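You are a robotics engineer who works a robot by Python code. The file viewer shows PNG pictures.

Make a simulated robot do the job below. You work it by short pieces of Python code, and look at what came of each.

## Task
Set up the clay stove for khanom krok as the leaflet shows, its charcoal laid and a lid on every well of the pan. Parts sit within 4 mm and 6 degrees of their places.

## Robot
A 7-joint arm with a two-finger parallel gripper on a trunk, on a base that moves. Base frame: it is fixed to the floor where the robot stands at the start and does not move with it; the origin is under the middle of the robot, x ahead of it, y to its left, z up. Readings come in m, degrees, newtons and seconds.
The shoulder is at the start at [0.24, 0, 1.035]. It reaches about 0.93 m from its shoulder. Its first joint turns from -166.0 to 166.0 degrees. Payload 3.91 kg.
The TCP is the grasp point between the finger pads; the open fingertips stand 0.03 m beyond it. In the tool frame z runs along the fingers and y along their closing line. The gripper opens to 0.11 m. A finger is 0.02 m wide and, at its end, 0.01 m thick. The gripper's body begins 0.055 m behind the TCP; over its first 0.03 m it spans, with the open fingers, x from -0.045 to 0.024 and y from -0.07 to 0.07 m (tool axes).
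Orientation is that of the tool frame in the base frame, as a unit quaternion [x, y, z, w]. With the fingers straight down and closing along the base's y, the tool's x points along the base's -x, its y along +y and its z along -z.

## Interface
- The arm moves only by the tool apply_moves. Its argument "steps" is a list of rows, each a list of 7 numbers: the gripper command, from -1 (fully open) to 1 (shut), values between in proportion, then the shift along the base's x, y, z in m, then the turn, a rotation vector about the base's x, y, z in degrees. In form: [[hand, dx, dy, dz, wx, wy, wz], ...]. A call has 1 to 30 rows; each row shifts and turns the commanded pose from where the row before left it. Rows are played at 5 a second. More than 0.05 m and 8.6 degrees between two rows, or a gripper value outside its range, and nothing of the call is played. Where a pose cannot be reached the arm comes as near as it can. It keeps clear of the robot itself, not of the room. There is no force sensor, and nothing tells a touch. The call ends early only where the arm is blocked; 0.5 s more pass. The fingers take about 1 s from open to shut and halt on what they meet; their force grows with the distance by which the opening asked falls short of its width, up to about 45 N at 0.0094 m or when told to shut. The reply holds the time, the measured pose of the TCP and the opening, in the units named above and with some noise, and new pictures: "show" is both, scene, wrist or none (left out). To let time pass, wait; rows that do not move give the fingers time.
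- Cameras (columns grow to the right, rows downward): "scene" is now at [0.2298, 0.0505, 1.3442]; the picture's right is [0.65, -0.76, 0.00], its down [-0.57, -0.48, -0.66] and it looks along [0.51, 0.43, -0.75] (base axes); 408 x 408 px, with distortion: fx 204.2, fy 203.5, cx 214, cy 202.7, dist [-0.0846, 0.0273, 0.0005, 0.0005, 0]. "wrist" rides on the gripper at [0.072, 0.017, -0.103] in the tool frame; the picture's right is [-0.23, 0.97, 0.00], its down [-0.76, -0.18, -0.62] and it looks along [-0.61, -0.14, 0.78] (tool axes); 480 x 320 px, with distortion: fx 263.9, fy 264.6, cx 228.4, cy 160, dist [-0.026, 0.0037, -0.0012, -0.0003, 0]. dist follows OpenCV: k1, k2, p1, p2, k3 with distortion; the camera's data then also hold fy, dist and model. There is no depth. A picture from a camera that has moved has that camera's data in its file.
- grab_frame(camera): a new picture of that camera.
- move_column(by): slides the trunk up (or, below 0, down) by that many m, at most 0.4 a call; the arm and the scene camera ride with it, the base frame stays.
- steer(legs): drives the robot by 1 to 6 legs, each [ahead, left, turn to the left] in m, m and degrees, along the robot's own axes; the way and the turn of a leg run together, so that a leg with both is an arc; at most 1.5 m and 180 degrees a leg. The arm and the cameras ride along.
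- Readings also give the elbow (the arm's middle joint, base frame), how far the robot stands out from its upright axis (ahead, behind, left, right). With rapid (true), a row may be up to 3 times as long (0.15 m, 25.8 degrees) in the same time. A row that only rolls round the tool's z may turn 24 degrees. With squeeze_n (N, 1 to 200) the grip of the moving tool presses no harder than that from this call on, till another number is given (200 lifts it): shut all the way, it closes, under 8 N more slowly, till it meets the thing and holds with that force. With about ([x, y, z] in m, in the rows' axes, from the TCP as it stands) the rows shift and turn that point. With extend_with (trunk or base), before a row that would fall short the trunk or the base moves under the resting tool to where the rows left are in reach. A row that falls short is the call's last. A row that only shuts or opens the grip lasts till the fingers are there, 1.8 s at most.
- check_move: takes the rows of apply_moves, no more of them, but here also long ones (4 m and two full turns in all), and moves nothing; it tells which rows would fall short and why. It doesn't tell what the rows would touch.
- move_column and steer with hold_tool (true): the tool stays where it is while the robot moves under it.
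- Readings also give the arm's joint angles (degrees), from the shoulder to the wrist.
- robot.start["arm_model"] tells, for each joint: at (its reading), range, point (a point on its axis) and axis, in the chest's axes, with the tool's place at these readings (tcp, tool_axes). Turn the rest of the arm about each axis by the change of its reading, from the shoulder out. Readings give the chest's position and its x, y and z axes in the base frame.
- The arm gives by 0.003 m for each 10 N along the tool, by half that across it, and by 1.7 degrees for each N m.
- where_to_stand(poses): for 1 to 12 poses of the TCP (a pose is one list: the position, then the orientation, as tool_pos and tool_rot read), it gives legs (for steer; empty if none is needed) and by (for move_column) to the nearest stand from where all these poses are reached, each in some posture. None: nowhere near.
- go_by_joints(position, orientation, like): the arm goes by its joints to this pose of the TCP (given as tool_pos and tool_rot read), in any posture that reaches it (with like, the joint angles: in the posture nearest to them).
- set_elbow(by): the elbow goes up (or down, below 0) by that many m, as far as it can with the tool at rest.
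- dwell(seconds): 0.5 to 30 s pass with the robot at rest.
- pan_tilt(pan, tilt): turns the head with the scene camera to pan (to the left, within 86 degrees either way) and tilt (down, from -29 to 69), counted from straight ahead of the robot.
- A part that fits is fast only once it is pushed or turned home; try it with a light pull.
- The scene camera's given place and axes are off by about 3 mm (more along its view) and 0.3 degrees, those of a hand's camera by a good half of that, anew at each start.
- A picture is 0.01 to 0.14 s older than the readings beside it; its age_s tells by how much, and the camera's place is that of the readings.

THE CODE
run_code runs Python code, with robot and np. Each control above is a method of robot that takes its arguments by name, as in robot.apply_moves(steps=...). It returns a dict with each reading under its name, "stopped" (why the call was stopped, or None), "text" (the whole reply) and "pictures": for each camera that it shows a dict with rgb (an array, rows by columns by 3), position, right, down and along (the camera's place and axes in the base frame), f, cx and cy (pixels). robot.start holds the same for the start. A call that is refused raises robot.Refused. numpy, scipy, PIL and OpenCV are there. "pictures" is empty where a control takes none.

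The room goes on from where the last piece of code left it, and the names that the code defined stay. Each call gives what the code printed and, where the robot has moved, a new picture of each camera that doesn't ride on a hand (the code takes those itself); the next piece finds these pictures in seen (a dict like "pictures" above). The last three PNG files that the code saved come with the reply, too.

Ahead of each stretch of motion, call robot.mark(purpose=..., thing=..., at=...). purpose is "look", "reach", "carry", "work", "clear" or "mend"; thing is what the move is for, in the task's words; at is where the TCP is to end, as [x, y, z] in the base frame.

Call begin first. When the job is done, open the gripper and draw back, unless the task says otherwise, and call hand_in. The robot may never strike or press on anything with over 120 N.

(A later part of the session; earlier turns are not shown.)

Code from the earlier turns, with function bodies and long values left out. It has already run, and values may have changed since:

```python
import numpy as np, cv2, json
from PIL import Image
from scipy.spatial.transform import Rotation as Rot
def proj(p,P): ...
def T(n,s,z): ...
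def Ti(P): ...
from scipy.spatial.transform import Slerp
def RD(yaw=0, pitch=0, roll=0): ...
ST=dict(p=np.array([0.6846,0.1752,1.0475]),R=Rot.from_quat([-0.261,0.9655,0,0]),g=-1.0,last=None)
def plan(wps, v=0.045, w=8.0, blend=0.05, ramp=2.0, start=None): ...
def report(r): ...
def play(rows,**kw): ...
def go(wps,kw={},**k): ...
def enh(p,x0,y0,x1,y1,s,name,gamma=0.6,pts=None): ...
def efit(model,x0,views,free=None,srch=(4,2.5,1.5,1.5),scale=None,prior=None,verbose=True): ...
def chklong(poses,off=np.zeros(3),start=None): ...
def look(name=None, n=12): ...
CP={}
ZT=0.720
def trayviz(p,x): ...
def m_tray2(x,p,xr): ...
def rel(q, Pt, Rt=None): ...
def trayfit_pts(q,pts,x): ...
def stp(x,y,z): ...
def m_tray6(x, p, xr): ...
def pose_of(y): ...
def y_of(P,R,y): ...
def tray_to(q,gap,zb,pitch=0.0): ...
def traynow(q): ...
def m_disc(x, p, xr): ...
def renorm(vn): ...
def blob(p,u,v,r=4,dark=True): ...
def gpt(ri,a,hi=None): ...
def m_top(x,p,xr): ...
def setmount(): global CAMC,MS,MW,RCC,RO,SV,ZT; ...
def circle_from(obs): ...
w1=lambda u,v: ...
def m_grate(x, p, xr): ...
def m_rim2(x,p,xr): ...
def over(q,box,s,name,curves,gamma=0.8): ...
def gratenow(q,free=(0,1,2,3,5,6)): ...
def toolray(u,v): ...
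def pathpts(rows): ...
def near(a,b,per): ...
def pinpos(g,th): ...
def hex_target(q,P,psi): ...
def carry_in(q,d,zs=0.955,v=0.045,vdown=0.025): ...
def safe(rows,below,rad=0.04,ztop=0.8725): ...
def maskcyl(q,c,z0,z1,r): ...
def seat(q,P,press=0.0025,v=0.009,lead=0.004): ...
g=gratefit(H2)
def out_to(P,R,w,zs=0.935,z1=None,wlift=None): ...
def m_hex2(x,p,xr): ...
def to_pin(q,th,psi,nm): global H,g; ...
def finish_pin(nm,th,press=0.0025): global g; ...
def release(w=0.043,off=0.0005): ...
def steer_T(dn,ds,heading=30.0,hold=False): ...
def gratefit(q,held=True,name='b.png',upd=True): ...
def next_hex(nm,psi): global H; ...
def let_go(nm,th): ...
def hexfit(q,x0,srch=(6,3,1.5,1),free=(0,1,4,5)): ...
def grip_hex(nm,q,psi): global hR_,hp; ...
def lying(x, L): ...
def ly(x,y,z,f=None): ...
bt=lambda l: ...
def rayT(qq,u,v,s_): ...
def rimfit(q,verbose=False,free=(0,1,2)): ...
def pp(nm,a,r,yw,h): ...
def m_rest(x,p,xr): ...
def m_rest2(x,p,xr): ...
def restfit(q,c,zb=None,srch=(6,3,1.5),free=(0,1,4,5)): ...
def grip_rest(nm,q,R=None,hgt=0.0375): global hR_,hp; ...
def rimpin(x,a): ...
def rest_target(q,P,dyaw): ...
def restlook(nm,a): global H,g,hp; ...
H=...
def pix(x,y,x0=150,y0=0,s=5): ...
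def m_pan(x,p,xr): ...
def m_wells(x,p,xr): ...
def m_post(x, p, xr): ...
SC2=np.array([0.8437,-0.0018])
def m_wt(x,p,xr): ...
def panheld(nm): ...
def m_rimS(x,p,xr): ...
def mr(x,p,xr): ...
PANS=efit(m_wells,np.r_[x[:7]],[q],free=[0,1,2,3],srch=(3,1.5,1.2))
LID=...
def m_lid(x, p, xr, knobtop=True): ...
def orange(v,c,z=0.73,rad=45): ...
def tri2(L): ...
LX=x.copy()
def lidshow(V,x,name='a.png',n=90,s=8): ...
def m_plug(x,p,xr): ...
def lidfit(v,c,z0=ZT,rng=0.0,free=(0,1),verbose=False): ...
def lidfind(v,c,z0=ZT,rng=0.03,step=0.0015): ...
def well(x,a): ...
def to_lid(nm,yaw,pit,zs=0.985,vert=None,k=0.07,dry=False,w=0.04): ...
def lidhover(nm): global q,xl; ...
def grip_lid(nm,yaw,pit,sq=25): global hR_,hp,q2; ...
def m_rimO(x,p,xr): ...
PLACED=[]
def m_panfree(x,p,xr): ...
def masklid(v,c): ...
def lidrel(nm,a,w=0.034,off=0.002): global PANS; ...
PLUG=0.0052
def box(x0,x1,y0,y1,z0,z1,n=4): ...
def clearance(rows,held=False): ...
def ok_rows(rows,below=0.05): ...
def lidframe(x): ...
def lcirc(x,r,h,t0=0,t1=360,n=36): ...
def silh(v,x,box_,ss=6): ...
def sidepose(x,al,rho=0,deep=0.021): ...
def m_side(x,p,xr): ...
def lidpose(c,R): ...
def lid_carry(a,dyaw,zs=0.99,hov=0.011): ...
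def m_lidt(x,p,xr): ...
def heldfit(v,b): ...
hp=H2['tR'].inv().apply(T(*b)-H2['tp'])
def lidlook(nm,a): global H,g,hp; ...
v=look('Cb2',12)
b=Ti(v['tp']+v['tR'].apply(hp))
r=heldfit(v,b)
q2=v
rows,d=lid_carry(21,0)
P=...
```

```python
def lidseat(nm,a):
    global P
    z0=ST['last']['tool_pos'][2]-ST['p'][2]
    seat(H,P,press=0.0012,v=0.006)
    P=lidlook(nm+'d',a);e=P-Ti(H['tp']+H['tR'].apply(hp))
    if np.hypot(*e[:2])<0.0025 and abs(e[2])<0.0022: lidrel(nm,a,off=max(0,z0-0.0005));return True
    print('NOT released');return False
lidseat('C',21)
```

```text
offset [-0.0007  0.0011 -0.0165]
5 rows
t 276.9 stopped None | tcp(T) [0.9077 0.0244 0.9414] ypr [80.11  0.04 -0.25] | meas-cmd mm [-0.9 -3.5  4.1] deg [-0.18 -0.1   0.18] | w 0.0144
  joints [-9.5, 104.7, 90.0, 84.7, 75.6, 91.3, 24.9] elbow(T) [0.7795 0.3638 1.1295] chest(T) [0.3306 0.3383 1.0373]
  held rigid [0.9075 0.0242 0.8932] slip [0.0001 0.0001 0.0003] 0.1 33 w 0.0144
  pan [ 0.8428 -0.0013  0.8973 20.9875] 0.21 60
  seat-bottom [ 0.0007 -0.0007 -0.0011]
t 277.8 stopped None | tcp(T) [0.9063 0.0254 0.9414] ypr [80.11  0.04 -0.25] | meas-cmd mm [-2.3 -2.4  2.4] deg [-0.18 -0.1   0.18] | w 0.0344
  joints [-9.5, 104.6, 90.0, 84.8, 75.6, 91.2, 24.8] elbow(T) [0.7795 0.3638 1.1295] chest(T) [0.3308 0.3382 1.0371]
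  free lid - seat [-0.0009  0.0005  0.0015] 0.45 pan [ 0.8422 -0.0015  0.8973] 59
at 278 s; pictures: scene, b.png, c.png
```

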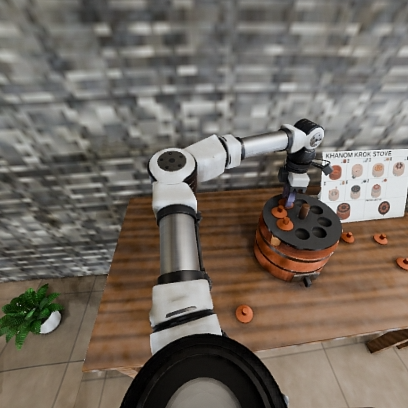

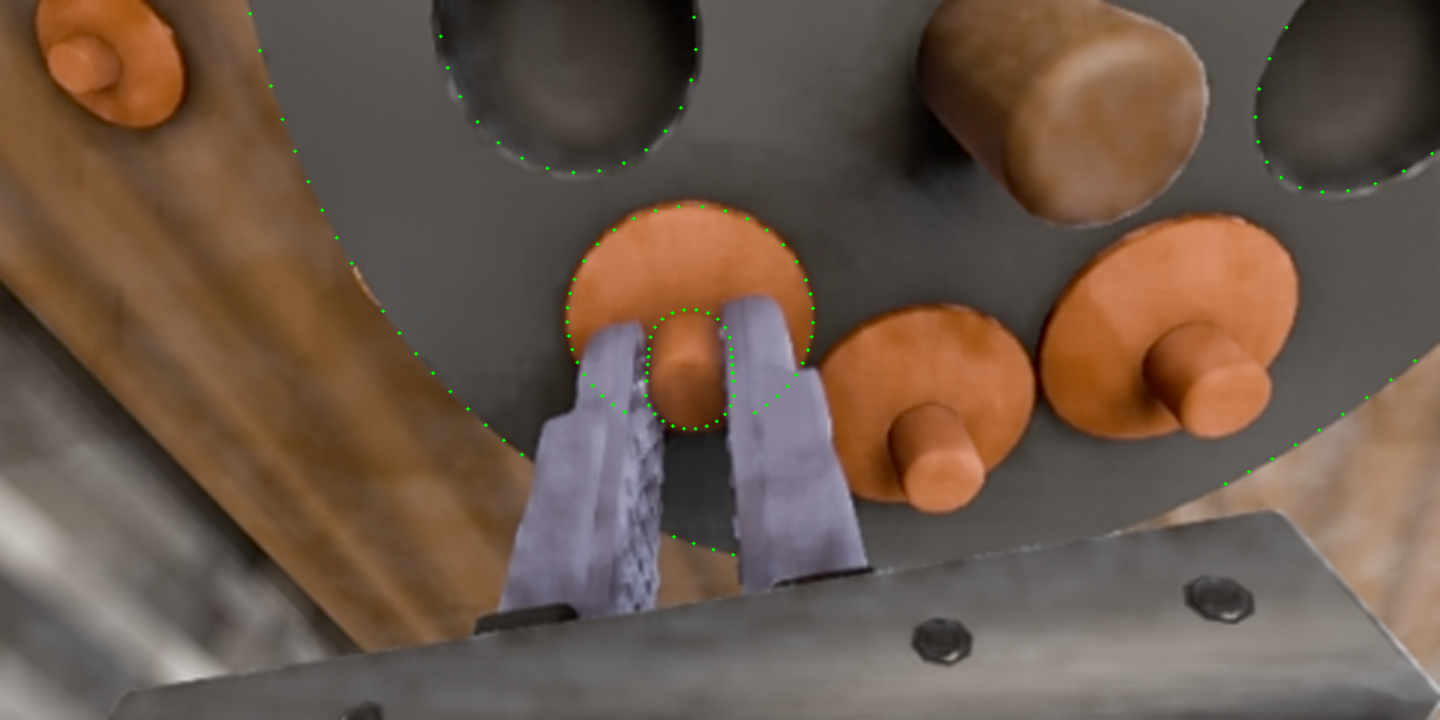

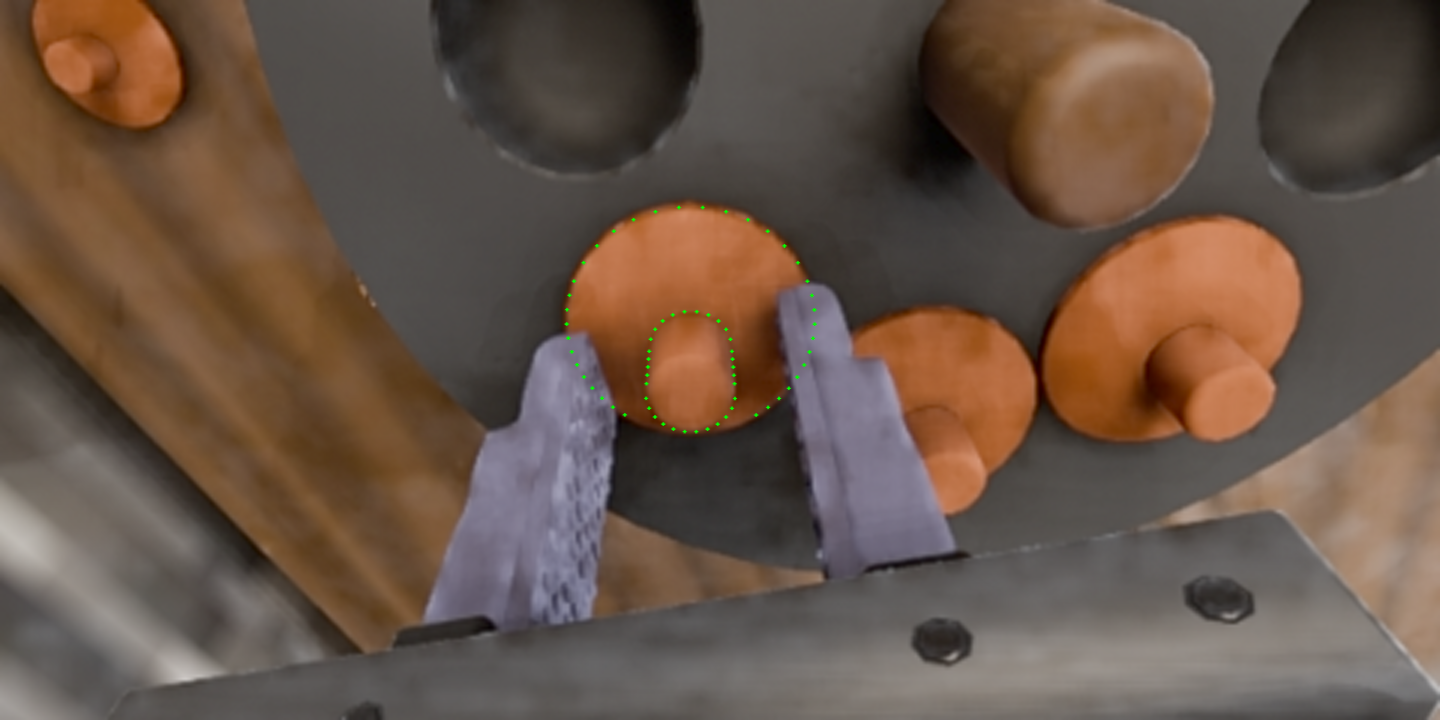

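```python
print({k:v for k,v in ST['last'].items() if k not in('pictures','text')})
print(ST['last']['text'])
import re
print([l for l in str(robot.start.get('text','')).split('. ') if 'trunk' in l or 'column' in l][:6])
off=-T(0,-0.42,0)-np.array([0,0,0.15])
for nm,yaw,a in[('G',80,291),('F',80,246),('H',80,201),('E',80,156),('D',130,336),('D',100,336),('D',90,336)]:
    R=RD(yaw);P=lidpose(LID[nm],R);W=T(*well(PANS,a)[:2],0.94);print(nm,yaw,end=' ')
    chklong([(T(0.85,-0.2,1.0),RD(80)),(P+[0,0,0.22],R),(P,R),(P+[0,0,0.22],R),(W+[0,0,0.05],R),(W,R)],off)
```

```text
{'stopped': None, 'clock': 277.8, 'tool_pos': [0.7722, 0.4752, 0.9414], 'tool_rot': [0.82, -0.573, 0.001, -0.002], 'grip_width': 0.0344, 'joint angles': [-9.5, 104.6, 90.0, 84.8, 75.6, 91.2, 24.8], 'elbow': [0.4932, 0.7048, 1.1295], "joints allow a turn about the tool's z of": [140.0, -200.0], 'trunk travel left (down, up)': [-0.552, 0.131], 'robot x, y, heading': [-0.0057, 0.3878, 30.5], 'stands out': [0.773, 0.34, 0.34, 0.413], 'chest position': [0.1174, 0.4583, 1.0371], 'chest axes': [[0.8618, 0.5072, 0.0], [-0.5072, 0.8618, 0.0], [0.0, 0.0, 1.0]], 'head pan, tilt': [-7.9, 42.0]}
Traceback (most recent call last):
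  File "code142", line 2, in <module>
    print(ST['last']['text'])
          ~~~~~~~~~~^^^^^^^^
KeyError: 'text'
at 278 s; pictures: none, as the robot has not moved
```

```python
off=-T(0,-0.42,0)-np.array([0,0,0.125])
for nm,yaw,a in[('G',80,291),('F',80,246),('H',80,201),('E',80,156),('D',130,336),('D',100,336),('D',90,336)]:
    R=RD(yaw);P=lidpose(LID[nm],R);W=T(*well(PANS,a)[:2],0.94);print(nm,yaw,end=' ')
    chklong([(T(0.85,-0.2,1.0),RD(80)),(P+[0,0,0.22],R),(P,R),(P+[0,0,0.22],R),(W+[0,0,0.05],R),(W,R)],off)
```

```text
G 80 every row is in reach
F 80 every row is in reach
H 80 every row is in reach
E 80 would fall short: row 2, 3, 4 (row 2: the arm would meet the robot's body; short by 0.01 m and 0.0 degrees; another posture of the arm reaches the last pose; with extend_with the robot looks for a place from which the rows are in reach)
D 130 every row is in reach
D 100 every row is in reach
D 90 every row is in reach
at 278 s; pictures: scene
```

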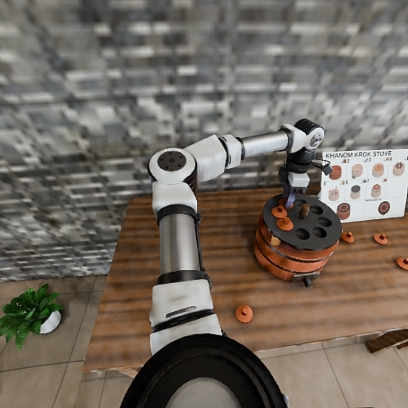

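```python
W=T(*well(PANS,156)[:2],0.94)
for yaw,pit in[(80,0),(40,0),(0,0),(10,-10),(80,10)]:
    R=RD(yaw,pit);P=lidpose(LID['E'],R);print('here',yaw,pit,end=' ')
    chklong([(ST['p']+[0,0,0.05],ST['R']),(T(0.69,0.17,0.97),R),(P,R),(T(0.69,0.17,0.99),R),(W+[0,0,0.05],R),(W,R)])
for ds in(-0.36,-0.42,-0.48):
    off=-T(0,ds,0)-np.array([0,0,0.125]);R=RD(90);P=lidpose(LID['E'],R);print(ds,end=' ')
    chklong([(T(0.85,0,1.0),RD(80)),(T(0.69,0.17,0.97),R),(P,R),(T(0.69,0.17,0.99),R),(W+[0,0,0.05],R),(W,R)],off)
```

```text
here 80 0 would fall short: row 3, 4 (row 3: joint 4 at its end (1 is at the shoulder); short by 0.085 m and 0.0 degrees; another posture of the arm reaches the last pose; with extend_with the robot looks for a place from which the rows are in reach)
here 40 0 would fall short: row 3, 4 (row 3: joint 4 at its end (1 is at the shoulder); short by 0.085 m and 0.0 degrees; another posture of the arm reaches the last pose; with extend_with the robot looks for a place from which the rows are in reach)
here 0 0 would fall short: row 3, 4 (row 3: joint 4 at its end (1 is at the shoulder); short by 0.086 m and 0.0 degrees; another posture of the arm reaches the last pose; with extend_with the robot looks for a place from which the rows are in reach)
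here 10 -10 every row is in reach
here 80 10 every row is in reach
-0.36 every row is in reach
-0.42 every row is in reach
-0.48 every row is in reach
at 278 s; pictures: scene
```

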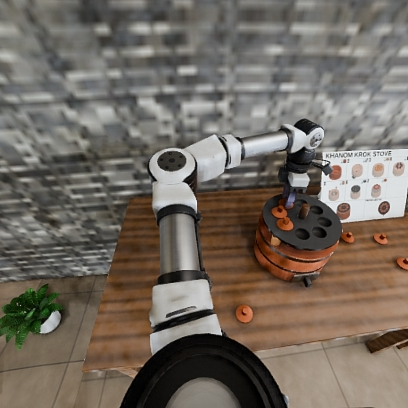

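```python
l=ST['last'];off_=ST['p']-np.array(l['tool_pos']);dR=ST['R']*Rot.from_quat(l['tool_rot']).inv()
robot.mark(purpose='clear',thing='lid',at=[float(v) for v in np.array(l['tool_pos'])+[0,0,0.125]])
r=robot.move_column(by=0.125);ST['p']=np.array(r['tool_pos'])+off_;ST['R']=dR*Rot.from_quat(r['tool_rot']);report(r)
v=look('top4',16)
P=lidpose(LID['G'],RD(80))
robot.mark(purpose='reach',thing='lid',at=[float(v_) for v_ in P])
r=steer_T(0.0,-0.43)
enh(v,0,0,480,260,3,'a.png',0.7)
v=look('top5',12);enh(v,0,0,480,260,3,'b.png',0.7,proj(v,[T(*LID[k],ZT+0.033) for k in 'FGH']))
```

```text
t 279.9 stopped None | tcp(T) [0.9066 0.0261 1.0644] ypr [80.11  0.04 -0.25] | meas-cmd mm [-2.3 -2.4  2.4] deg [-0.18 -0.1   0.18] | w 0.0344
  joints [-9.5, 105.1, 90.4, 84.6, 75.1, 91.0, 25.0] elbow(T) [0.7815 0.3639 1.2511] chest(T) [0.3319 0.3379 1.1603]
t 283.7 stopped None | tcp(T) [ 0.8998 -0.403   1.0651] ypr [79.38 -0.03 -0.16] | meas-cmd mm [-2.3 -2.4  2.4] deg [-0.18 -0.1   0.18] | w 0.0344
  joints [-9.5, 105.2, 90.3, 84.7, 75.1, 91.0, 25.0] elbow(T) [ 0.7782 -0.0614  1.2551] chest(T) [ 0.3283 -0.0814  1.161 ]
  base(T) [ 0.1868 -0.0852  0.    ] 29.6
at 284 s; pictures: scene, a.png, b.png
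```

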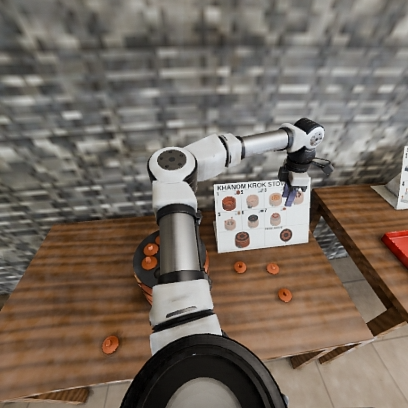

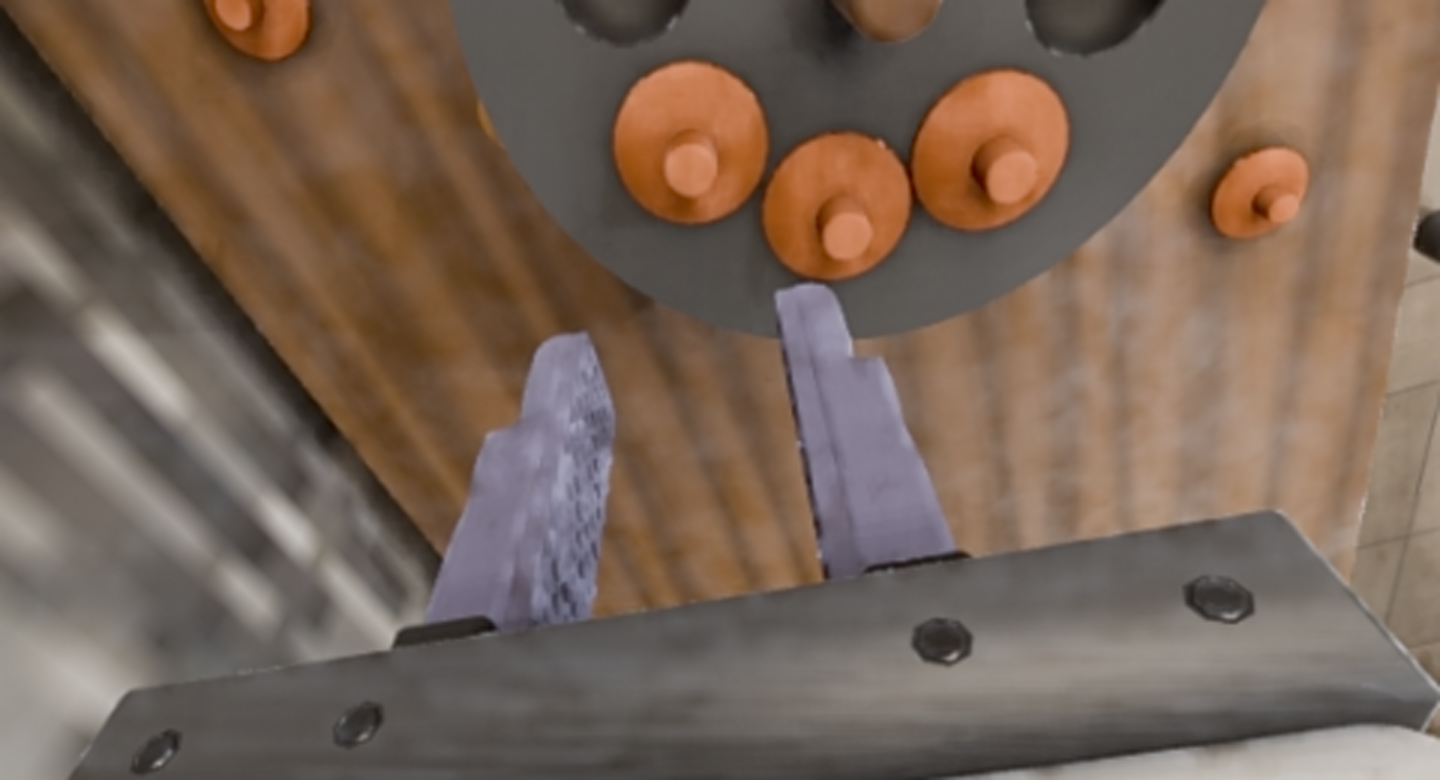

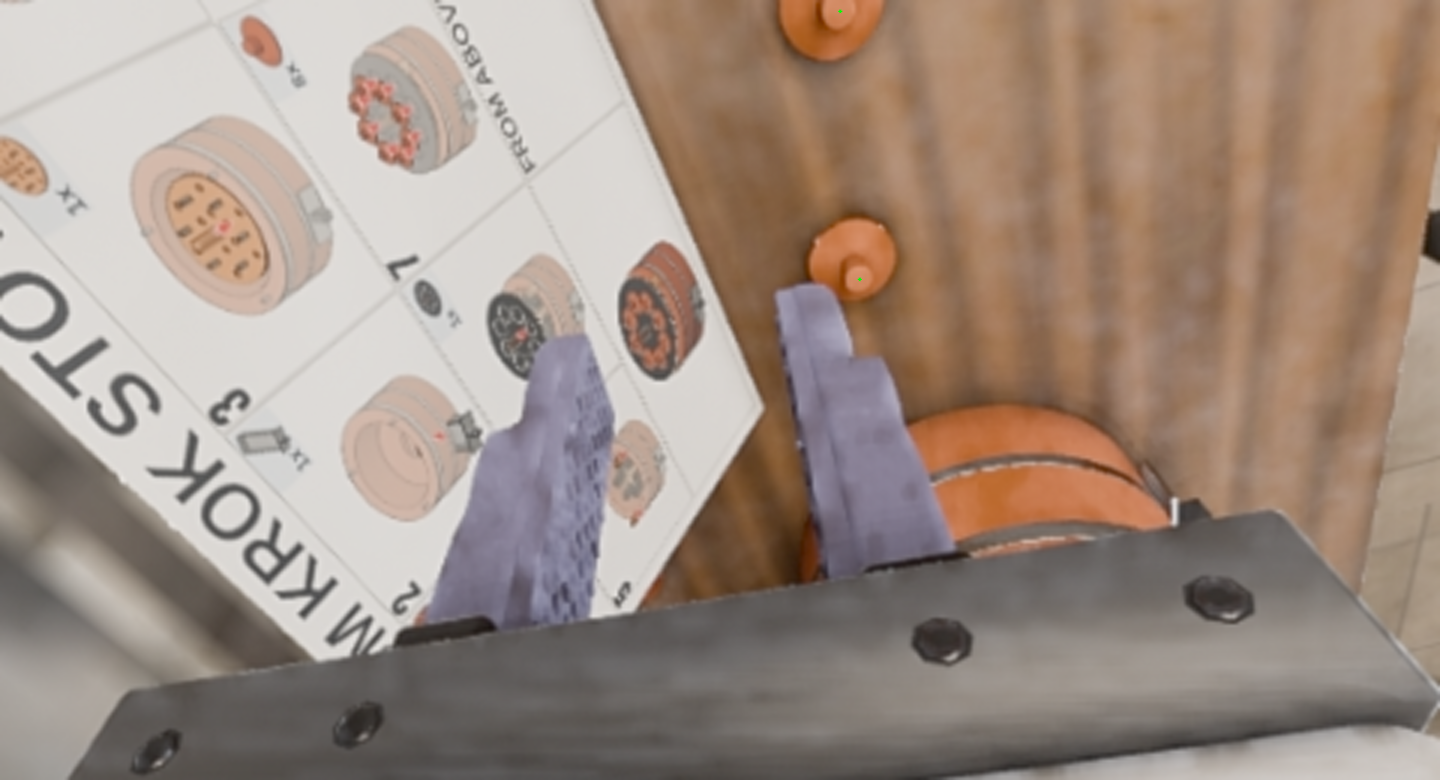

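```python
R=RD(75);P=lidpose(LID['G'],R)
rows=plan([dict(p=P+[0,0,0.11],R=R,b=0.05),dict(p=P+[0,0,0.042],v=0.035)])
if ok_rows(rows,0.03):
    play(rows);lidhover('G')
```

```text
rows 9 gap 1 every row is in reach
  clearance {'stove': 0.189, 'post': 0.31, 'leaflet': 0.094, 'wall': 0.253}
t 285.9 stopped None | tcp(T) [ 0.8259 -0.3969  0.8121] ypr [75.21  0.05 -0.25] | meas-cmd mm [-3.7 -3.6  2.7] deg [-0.02 -0.26  0.21] | w 0.0344
  joints [-9.7, 88.0, 109.4, 97.9, 95.1, 71.0, 14.9] elbow(T) [ 0.7905 -0.0584  1.1378] chest(T) [ 0.328  -0.0828  1.1607]
  lid [ 0.8301 -0.3932] moved [0.0005 0.0001] 0.25 63
at 286 s; pictures: scene, a.png
```

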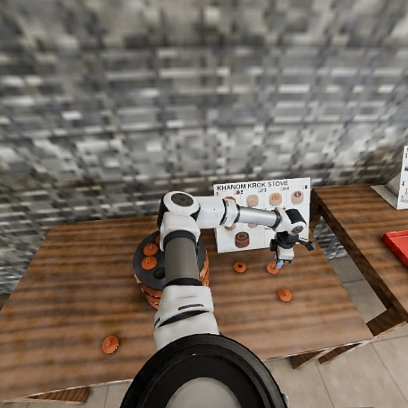

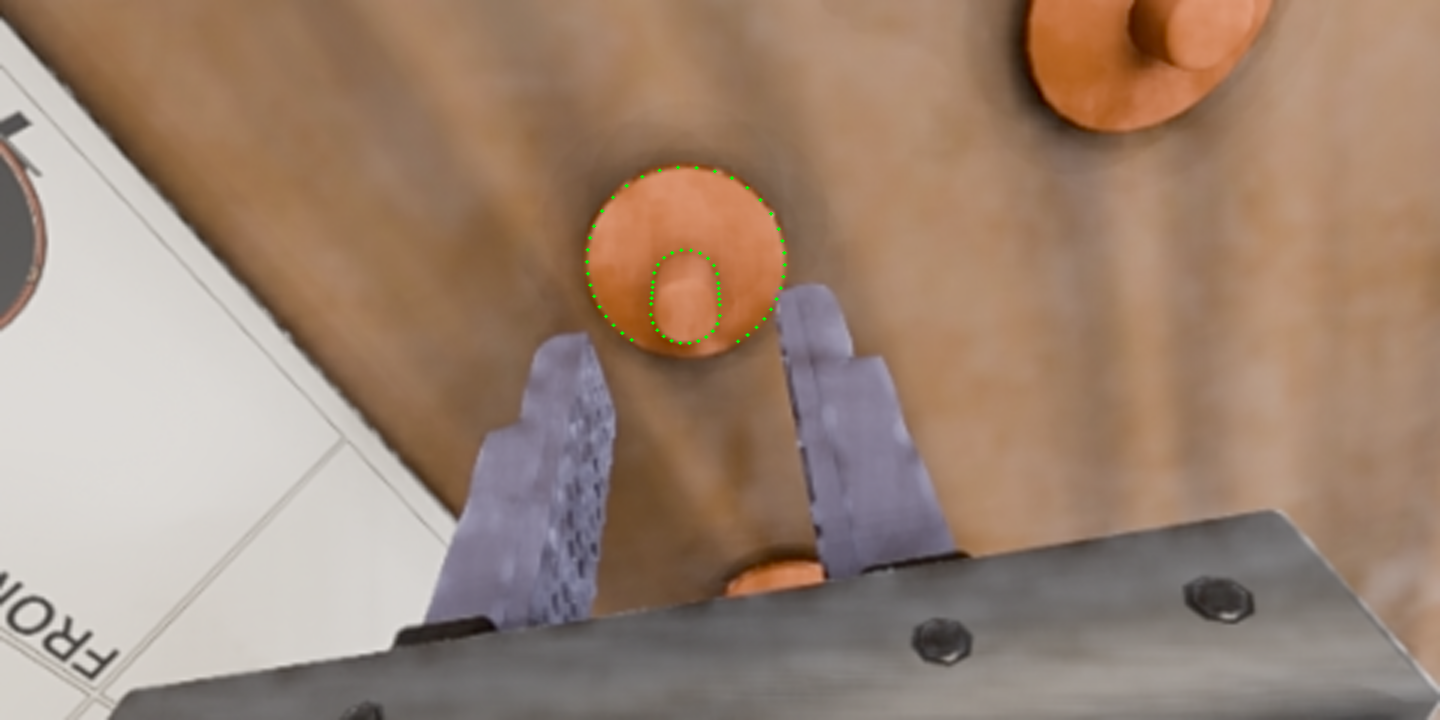

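```python
def lid_carry(a,dyaw,zs=0.99,hov=0.011):
    W=well(PANS,a);d=rest_target(q2,W+[0,0,hov],dyaw)
    p0=Ti(ST['p']);e=Ti(d['p']);u=(e-p0)[:2];L=np.linalg.norm(u);u/=L
    r0=np.hypot(*(p0[:2]-SC2));k=float(np.clip(r0-0.235,0,0.25))
    R1=Slerp([0,1],Rot.concatenate([ST['R'],d['R']]))(0.15+k)
    wps=[dict(p=T(p0[0],p0[1],p0[2]+0.012),v=0.006,b=0),dict(p=T(p0[0],p0[1],p0[2]+0.03),v=0.016,b=0),dict(p=T(p0[0],p0[1],p0[2]+0.065),v=0.027,b=0.03)]
    wps+=[dict(p=T(*(p0[:2]+u*k),zs),R=R1,v=0.038,b=0.05),dict(p=T(e[0],e[1],zs),R=d['R'],v=0.04,b=0.025),dict(p=d['p'],v=0.02)]
    return plan(wps),d
def lidmove(nm,a,yaw,pit,dyaw):
    global P
    grip_lid(nm,yaw,pit,sq=200)
    rows,d=lid_carry(a,dyaw)
    if ok_rows(rows):
        robot.mark(purpose='carry',thing='lid',at=[float(v) for v in d['p']-[0,0,0.016]])
        play(rows);P=lidlook(nm+'c',a)
lidmove('G',291,75,0,10)
```

```text
step [ 0.0038  0.0043 -0.0447]
5 rows
t 287.4 stopped None | tcp(T) [ 0.8315 -0.3938  0.7674] ypr [74.7  -0.14  0.18] | meas-cmd mm [-1.9 -4.8  2.7] deg [-0.13 -0.04 -0.05] | w 0.0344
  joints [-9.0, 84.3, 112.6, 93.9, 97.5, 68.0, 17.3] elbow(T) [ 0.7838 -0.0635  1.1121] chest(T) [ 0.328  -0.0828  1.1607]
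t 288.8 stopped None | tcp(T) [ 0.8315 -0.3937  0.7676] ypr [74.7  -0.23  0.11] | meas-cmd mm [-1.9 -4.7  2.9] deg [-0.24 -0.08 -0.05] | w 0.0143
  joints [-9.0, 84.3, 112.6, 93.9, 97.5, 67.9, 17.4] elbow(T) [ 0.7838 -0.0635  1.1121] chest(T) [ 0.328  -0.0829  1.1607]
  bottom in tool [ 0.0003 -0.0003  0.0478] shift [ 0.0013 -0.0008] 0.19 36 w 0.0143
  rows 19 gap 0.041 every row is in reach
  clearance {'stove': 0.081, 'post': 0.035, 'leaflet': 0.07, 'wall': 0.287}
t 292.9 stopped None | tcp(T) [ 0.8684 -0.0641  0.9573] ypr [84.5  -0.06  0.1 ] | meas-cmd mm [-1.  -2.4  4.2] deg [-0.06 -0.15 -0.26] | w 0.0143
  joints [-60.6, 101.0, 96.6, 116.4, 82.8, 79.3, 40.5] elbow(T) [0.6352 0.2048 1.2235] chest(T) [ 0.3296 -0.0823  1.161 ]
  held rigid [ 0.8683 -0.0641  0.9097] slip [-0.0007 -0.0014  0.001 ] 0.35 37 w 0.0143
  pan [ 0.8431 -0.0012  0.8981 20.9875] 0.32 140
  seat-bottom [ 0.0006 -0.0015 -0.0168]
at 293 s; pictures: scene, a.png, b.png
```

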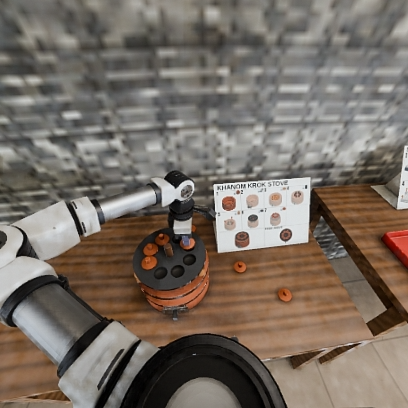

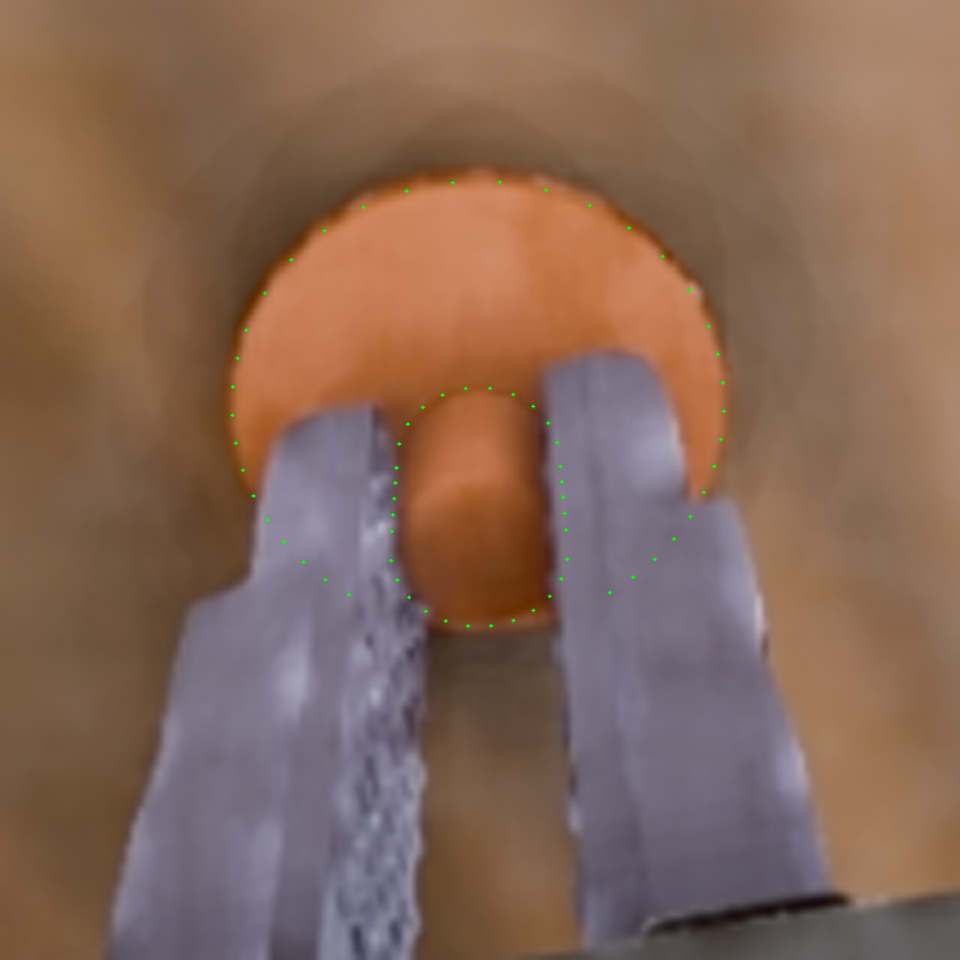

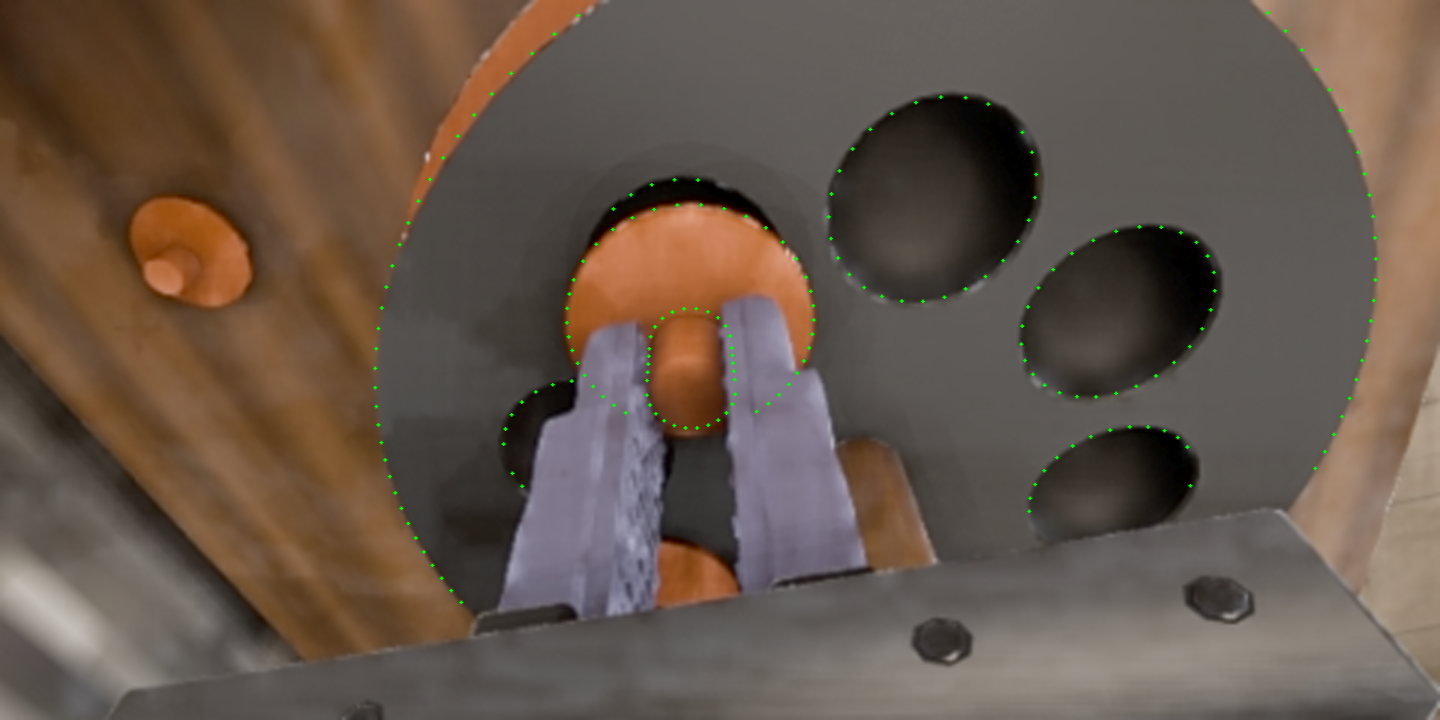

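```python
hp=np.array([0.0003,-0.0003,0.0478])
def lidlook(nm,a):
    global hp,H,g
    H=look(nm,14);b=Ti(H['tp']+H['tR'].apply(hp))
    sc_,x,med,n=heldfit(H,b);print('  held rigid',b,'slip',x[:3]-b,round(med,2),n,'w',ST['last']['grip_width'])
    if med<0.42 and n>30 and np.abs(x[:3]-b).max()>0.0025:
        print('  SLIP');b=x[:3].copy();hp=H['tR'].inv().apply(T(*b)-H['tp'])
    x=np.r_[b,LX[3:]]
    masklid(H,b);maskcyl(H,PANS,PANS[2],PANS[2]+0.051,0.0135)
    for k in PLACED: masklid(H,well(PANS,k)-[0,0,PLUG])
    g=efit(m_panfree,PANS,[H],free=[0,1],srch=(5,3,1.5),verbose=False);g=efit(m_panfree,g,[H],free=[0,1,2] if len(efit.fun)>60 else [0,1],srch=(1.3,1.2),verbose=False)
    ok=efit.obs[0][2];print('  pan',g[:4],round(np.median(abs(efit.fun)),2),len(efit.fun))
    P=well(g,a)-[0,0,PLUG];print('  seat-bottom',P-b)
    enh(H,0,0,480,240,3,'b.png',0.7,np.r_[proj(H,m_panfree(g,H,g)[0])[ok],proj(H,m_lid(x,H,x)[0])]);return P
if lidseat('G',291):
    rows,Pn=to_lid('F',80,0,zs=0.99,w=0.034)
    if ok_rows(rows,0.03):
        robot.mark(purpose='reach',thing='lid',at=[float(v) for v in Pn])
        play(rows);lidhover('F')
```

```text
offset [-0.0001 -0.0026 -0.0168]
5 rows
t 294.1 stopped None | tcp(T) [ 0.8676 -0.0661  0.9409] ypr [84.5  -0.03  0.25] | meas-cmd mm [-1.8 -1.9  5.7] deg [-0.01  0.   -0.26] | w 0.0143
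  joints [-59.8, 99.8, 98.6, 116.1, 84.6, 78.2, 40.0] elbow(T) [0.6412 0.2061 1.2138] chest(T) [ 0.3275 -0.0817  1.1604]
  held rigid [ 0.8674 -0.0661  0.8928] slip [-0.0004 -0.0004  0.0005] 0.16 37 w 0.0143
  pan [ 0.8426 -0.001   0.8975 20.9875] 0.28 122
  seat-bottom [ 0.0003 -0.0004 -0.0005]
t 294.8 stopped None | tcp(T) [ 0.8668 -0.0658  0.9389] ypr [85.   -0.03  0.25] | meas-cmd mm [-2.5 -1.6  2.2] deg [-0.01  0.    0.25] | w 0.0345
  joints [-59.7, 99.8, 98.7, 116.2, 84.7, 78.1, 39.4] elbow(T) [0.6412 0.2061 1.2138] chest(T) [ 0.3287 -0.0823  1.1594]
  free lid - seat [ 0.0014 -0.0008  0.0011] 0.26 pan [ 0.8423 -0.0011  0.897 ] 125
  rows 12 gap 0.054 every row is in reach
  clearance {'stove': 0.061, 'post': 0.038, 'leaflet': 0.069, 'wall': 0.287}
t 297.8 stopped None | tcp(T) [ 0.8554 -0.2658  0.8114] ypr [80.36 -0.12 -0.22] | meas-cmd mm [-3.  -3.2  2. ] deg [-0.16 -0.2   0.36] | w 0.0345
  joints [-29.0, 89.1, 111.3, 106.7, 97.4, 69.7, 20.1] elbow(T) [0.7603 0.0585 1.1436] chest(T) [ 0.3291 -0.0824  1.162 ]
  lid [ 0.8583 -0.2626] moved [-0.0001 -0.    ] 0.24 66
at 298 s; pictures: scene, b.png, c.png, a.png
```

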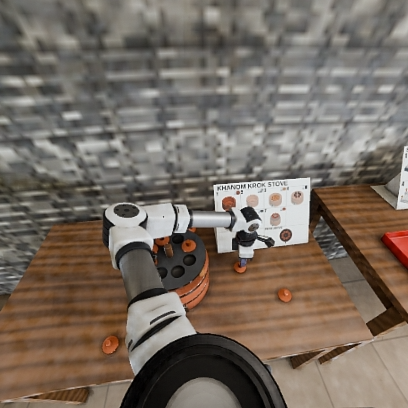

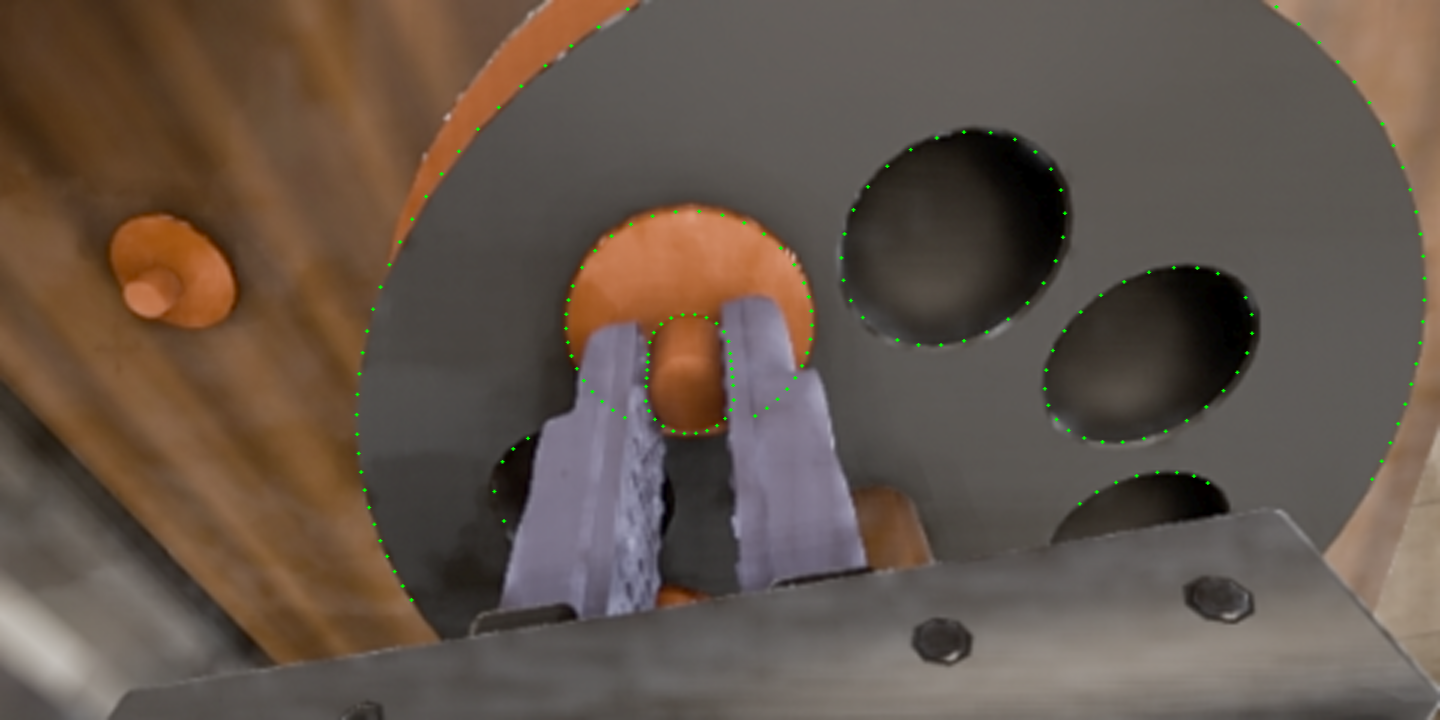

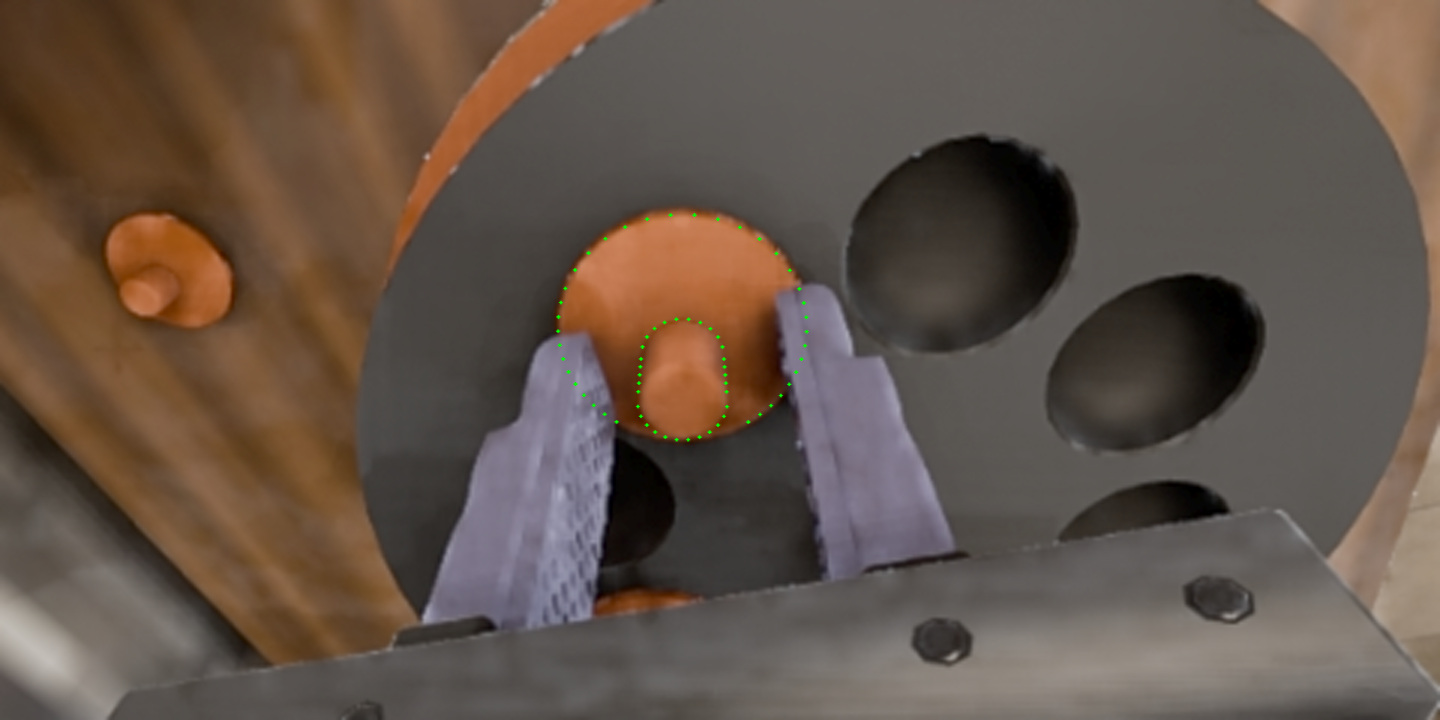

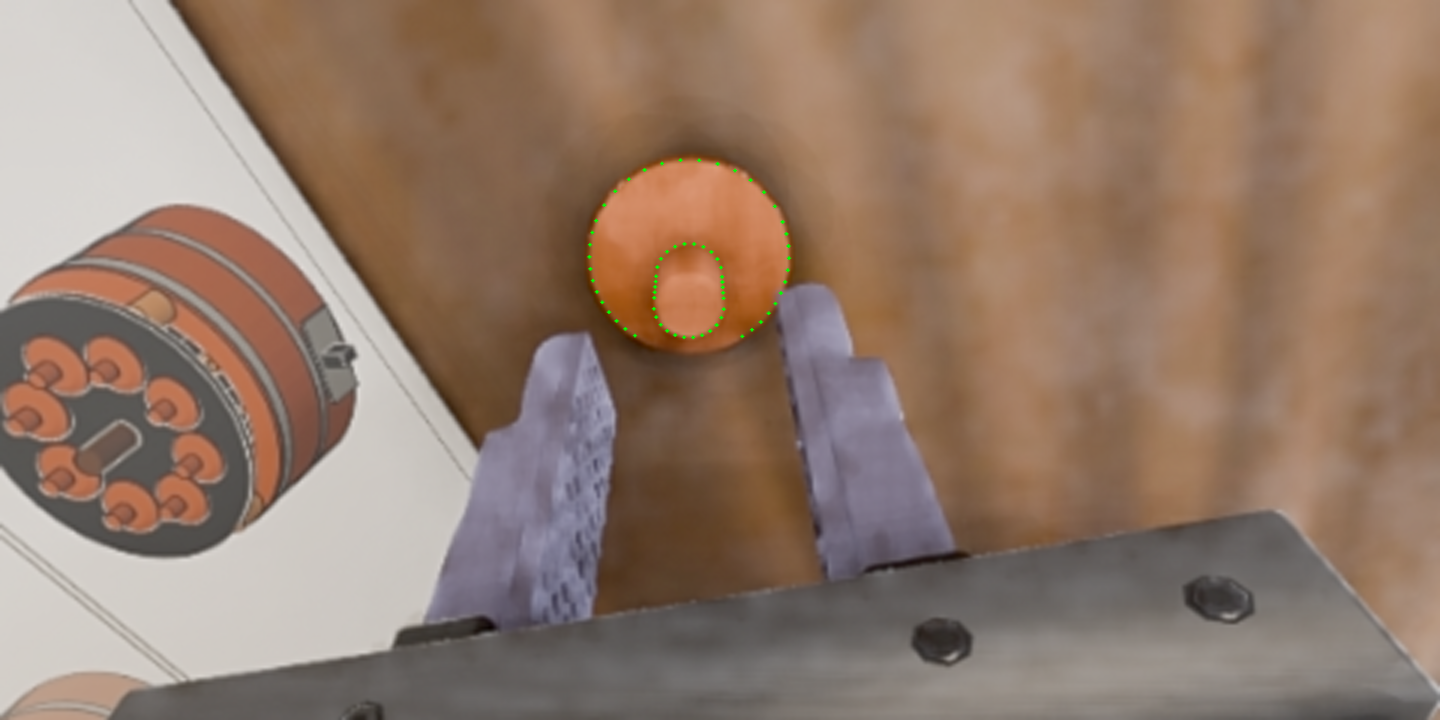

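```python
lidmove('F',246,80,0,0)
```

```text
step [ 0.0019  0.003  -0.0439]
5 rows
t 299.1 stopped None | tcp(T) [ 0.8576 -0.2628  0.7676] ypr [79.63 -0.28 -0.2 ] | meas-cmd mm [-2.7 -3.2  2.1] deg [-0.5  -0.35 -0.07] | w 0.0345
  joints [-28.1, 85.6, 115.0, 103.4, 101.0, 66.6, 21.1] elbow(T) [0.7625 0.0553 1.1203] chest(T) [ 0.3291 -0.0824  1.162 ]
t 300.1 stopped None | tcp(T) [ 0.858  -0.2628  0.7674] ypr [79.79 -0.13  0.19] | meas-cmd mm [-2.3 -3.2  1.9] deg [-0.28  0.    0.09] | w 0.0144
  joints [-28.0, 85.5, 114.9, 103.0, 100.3, 66.9, 21.7] elbow(T) [0.7629 0.0569 1.1196] chest(T) [ 0.3291 -0.0824  1.162 ]
  bottom in tool [ 0.0001 -0.0001  0.0477] shift [0.0004 0.0001] 0.2 39 w 0.0144
  rows 17 gap 0.041 every row is in reach
  clearance {'stove': 0.058, 'post': 0.043, 'leaflet': 0.047, 'wall': 0.292}
t 304.0 stopped None | tcp(T) [ 0.8122 -0.0649  0.956 ] ypr [79.79  0.19  0.13] | meas-cmd mm [-3.3 -2.5  2. ] deg [ 0.02 -0.11  0.09] | w 0.0144
  joints [-66.2, 101.5, 95.5, 127.0, 84.0, 78.9, 40.0] elbow(T) [0.6053 0.2267 1.2293] chest(T) [ 0.3284 -0.0836  1.1585]
  held rigid [ 0.8124 -0.0648  0.9087] slip [-0.0005 -0.0012  0.0012] 0.38 39 w 0.0144
  pan [ 0.8427 -0.0019  0.8977 20.9875] 0.35 134
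  seat-bottom [ 0.0018 -0.0011 -0.0162]
at 304 s; pictures: scene, a.png, b.png
```

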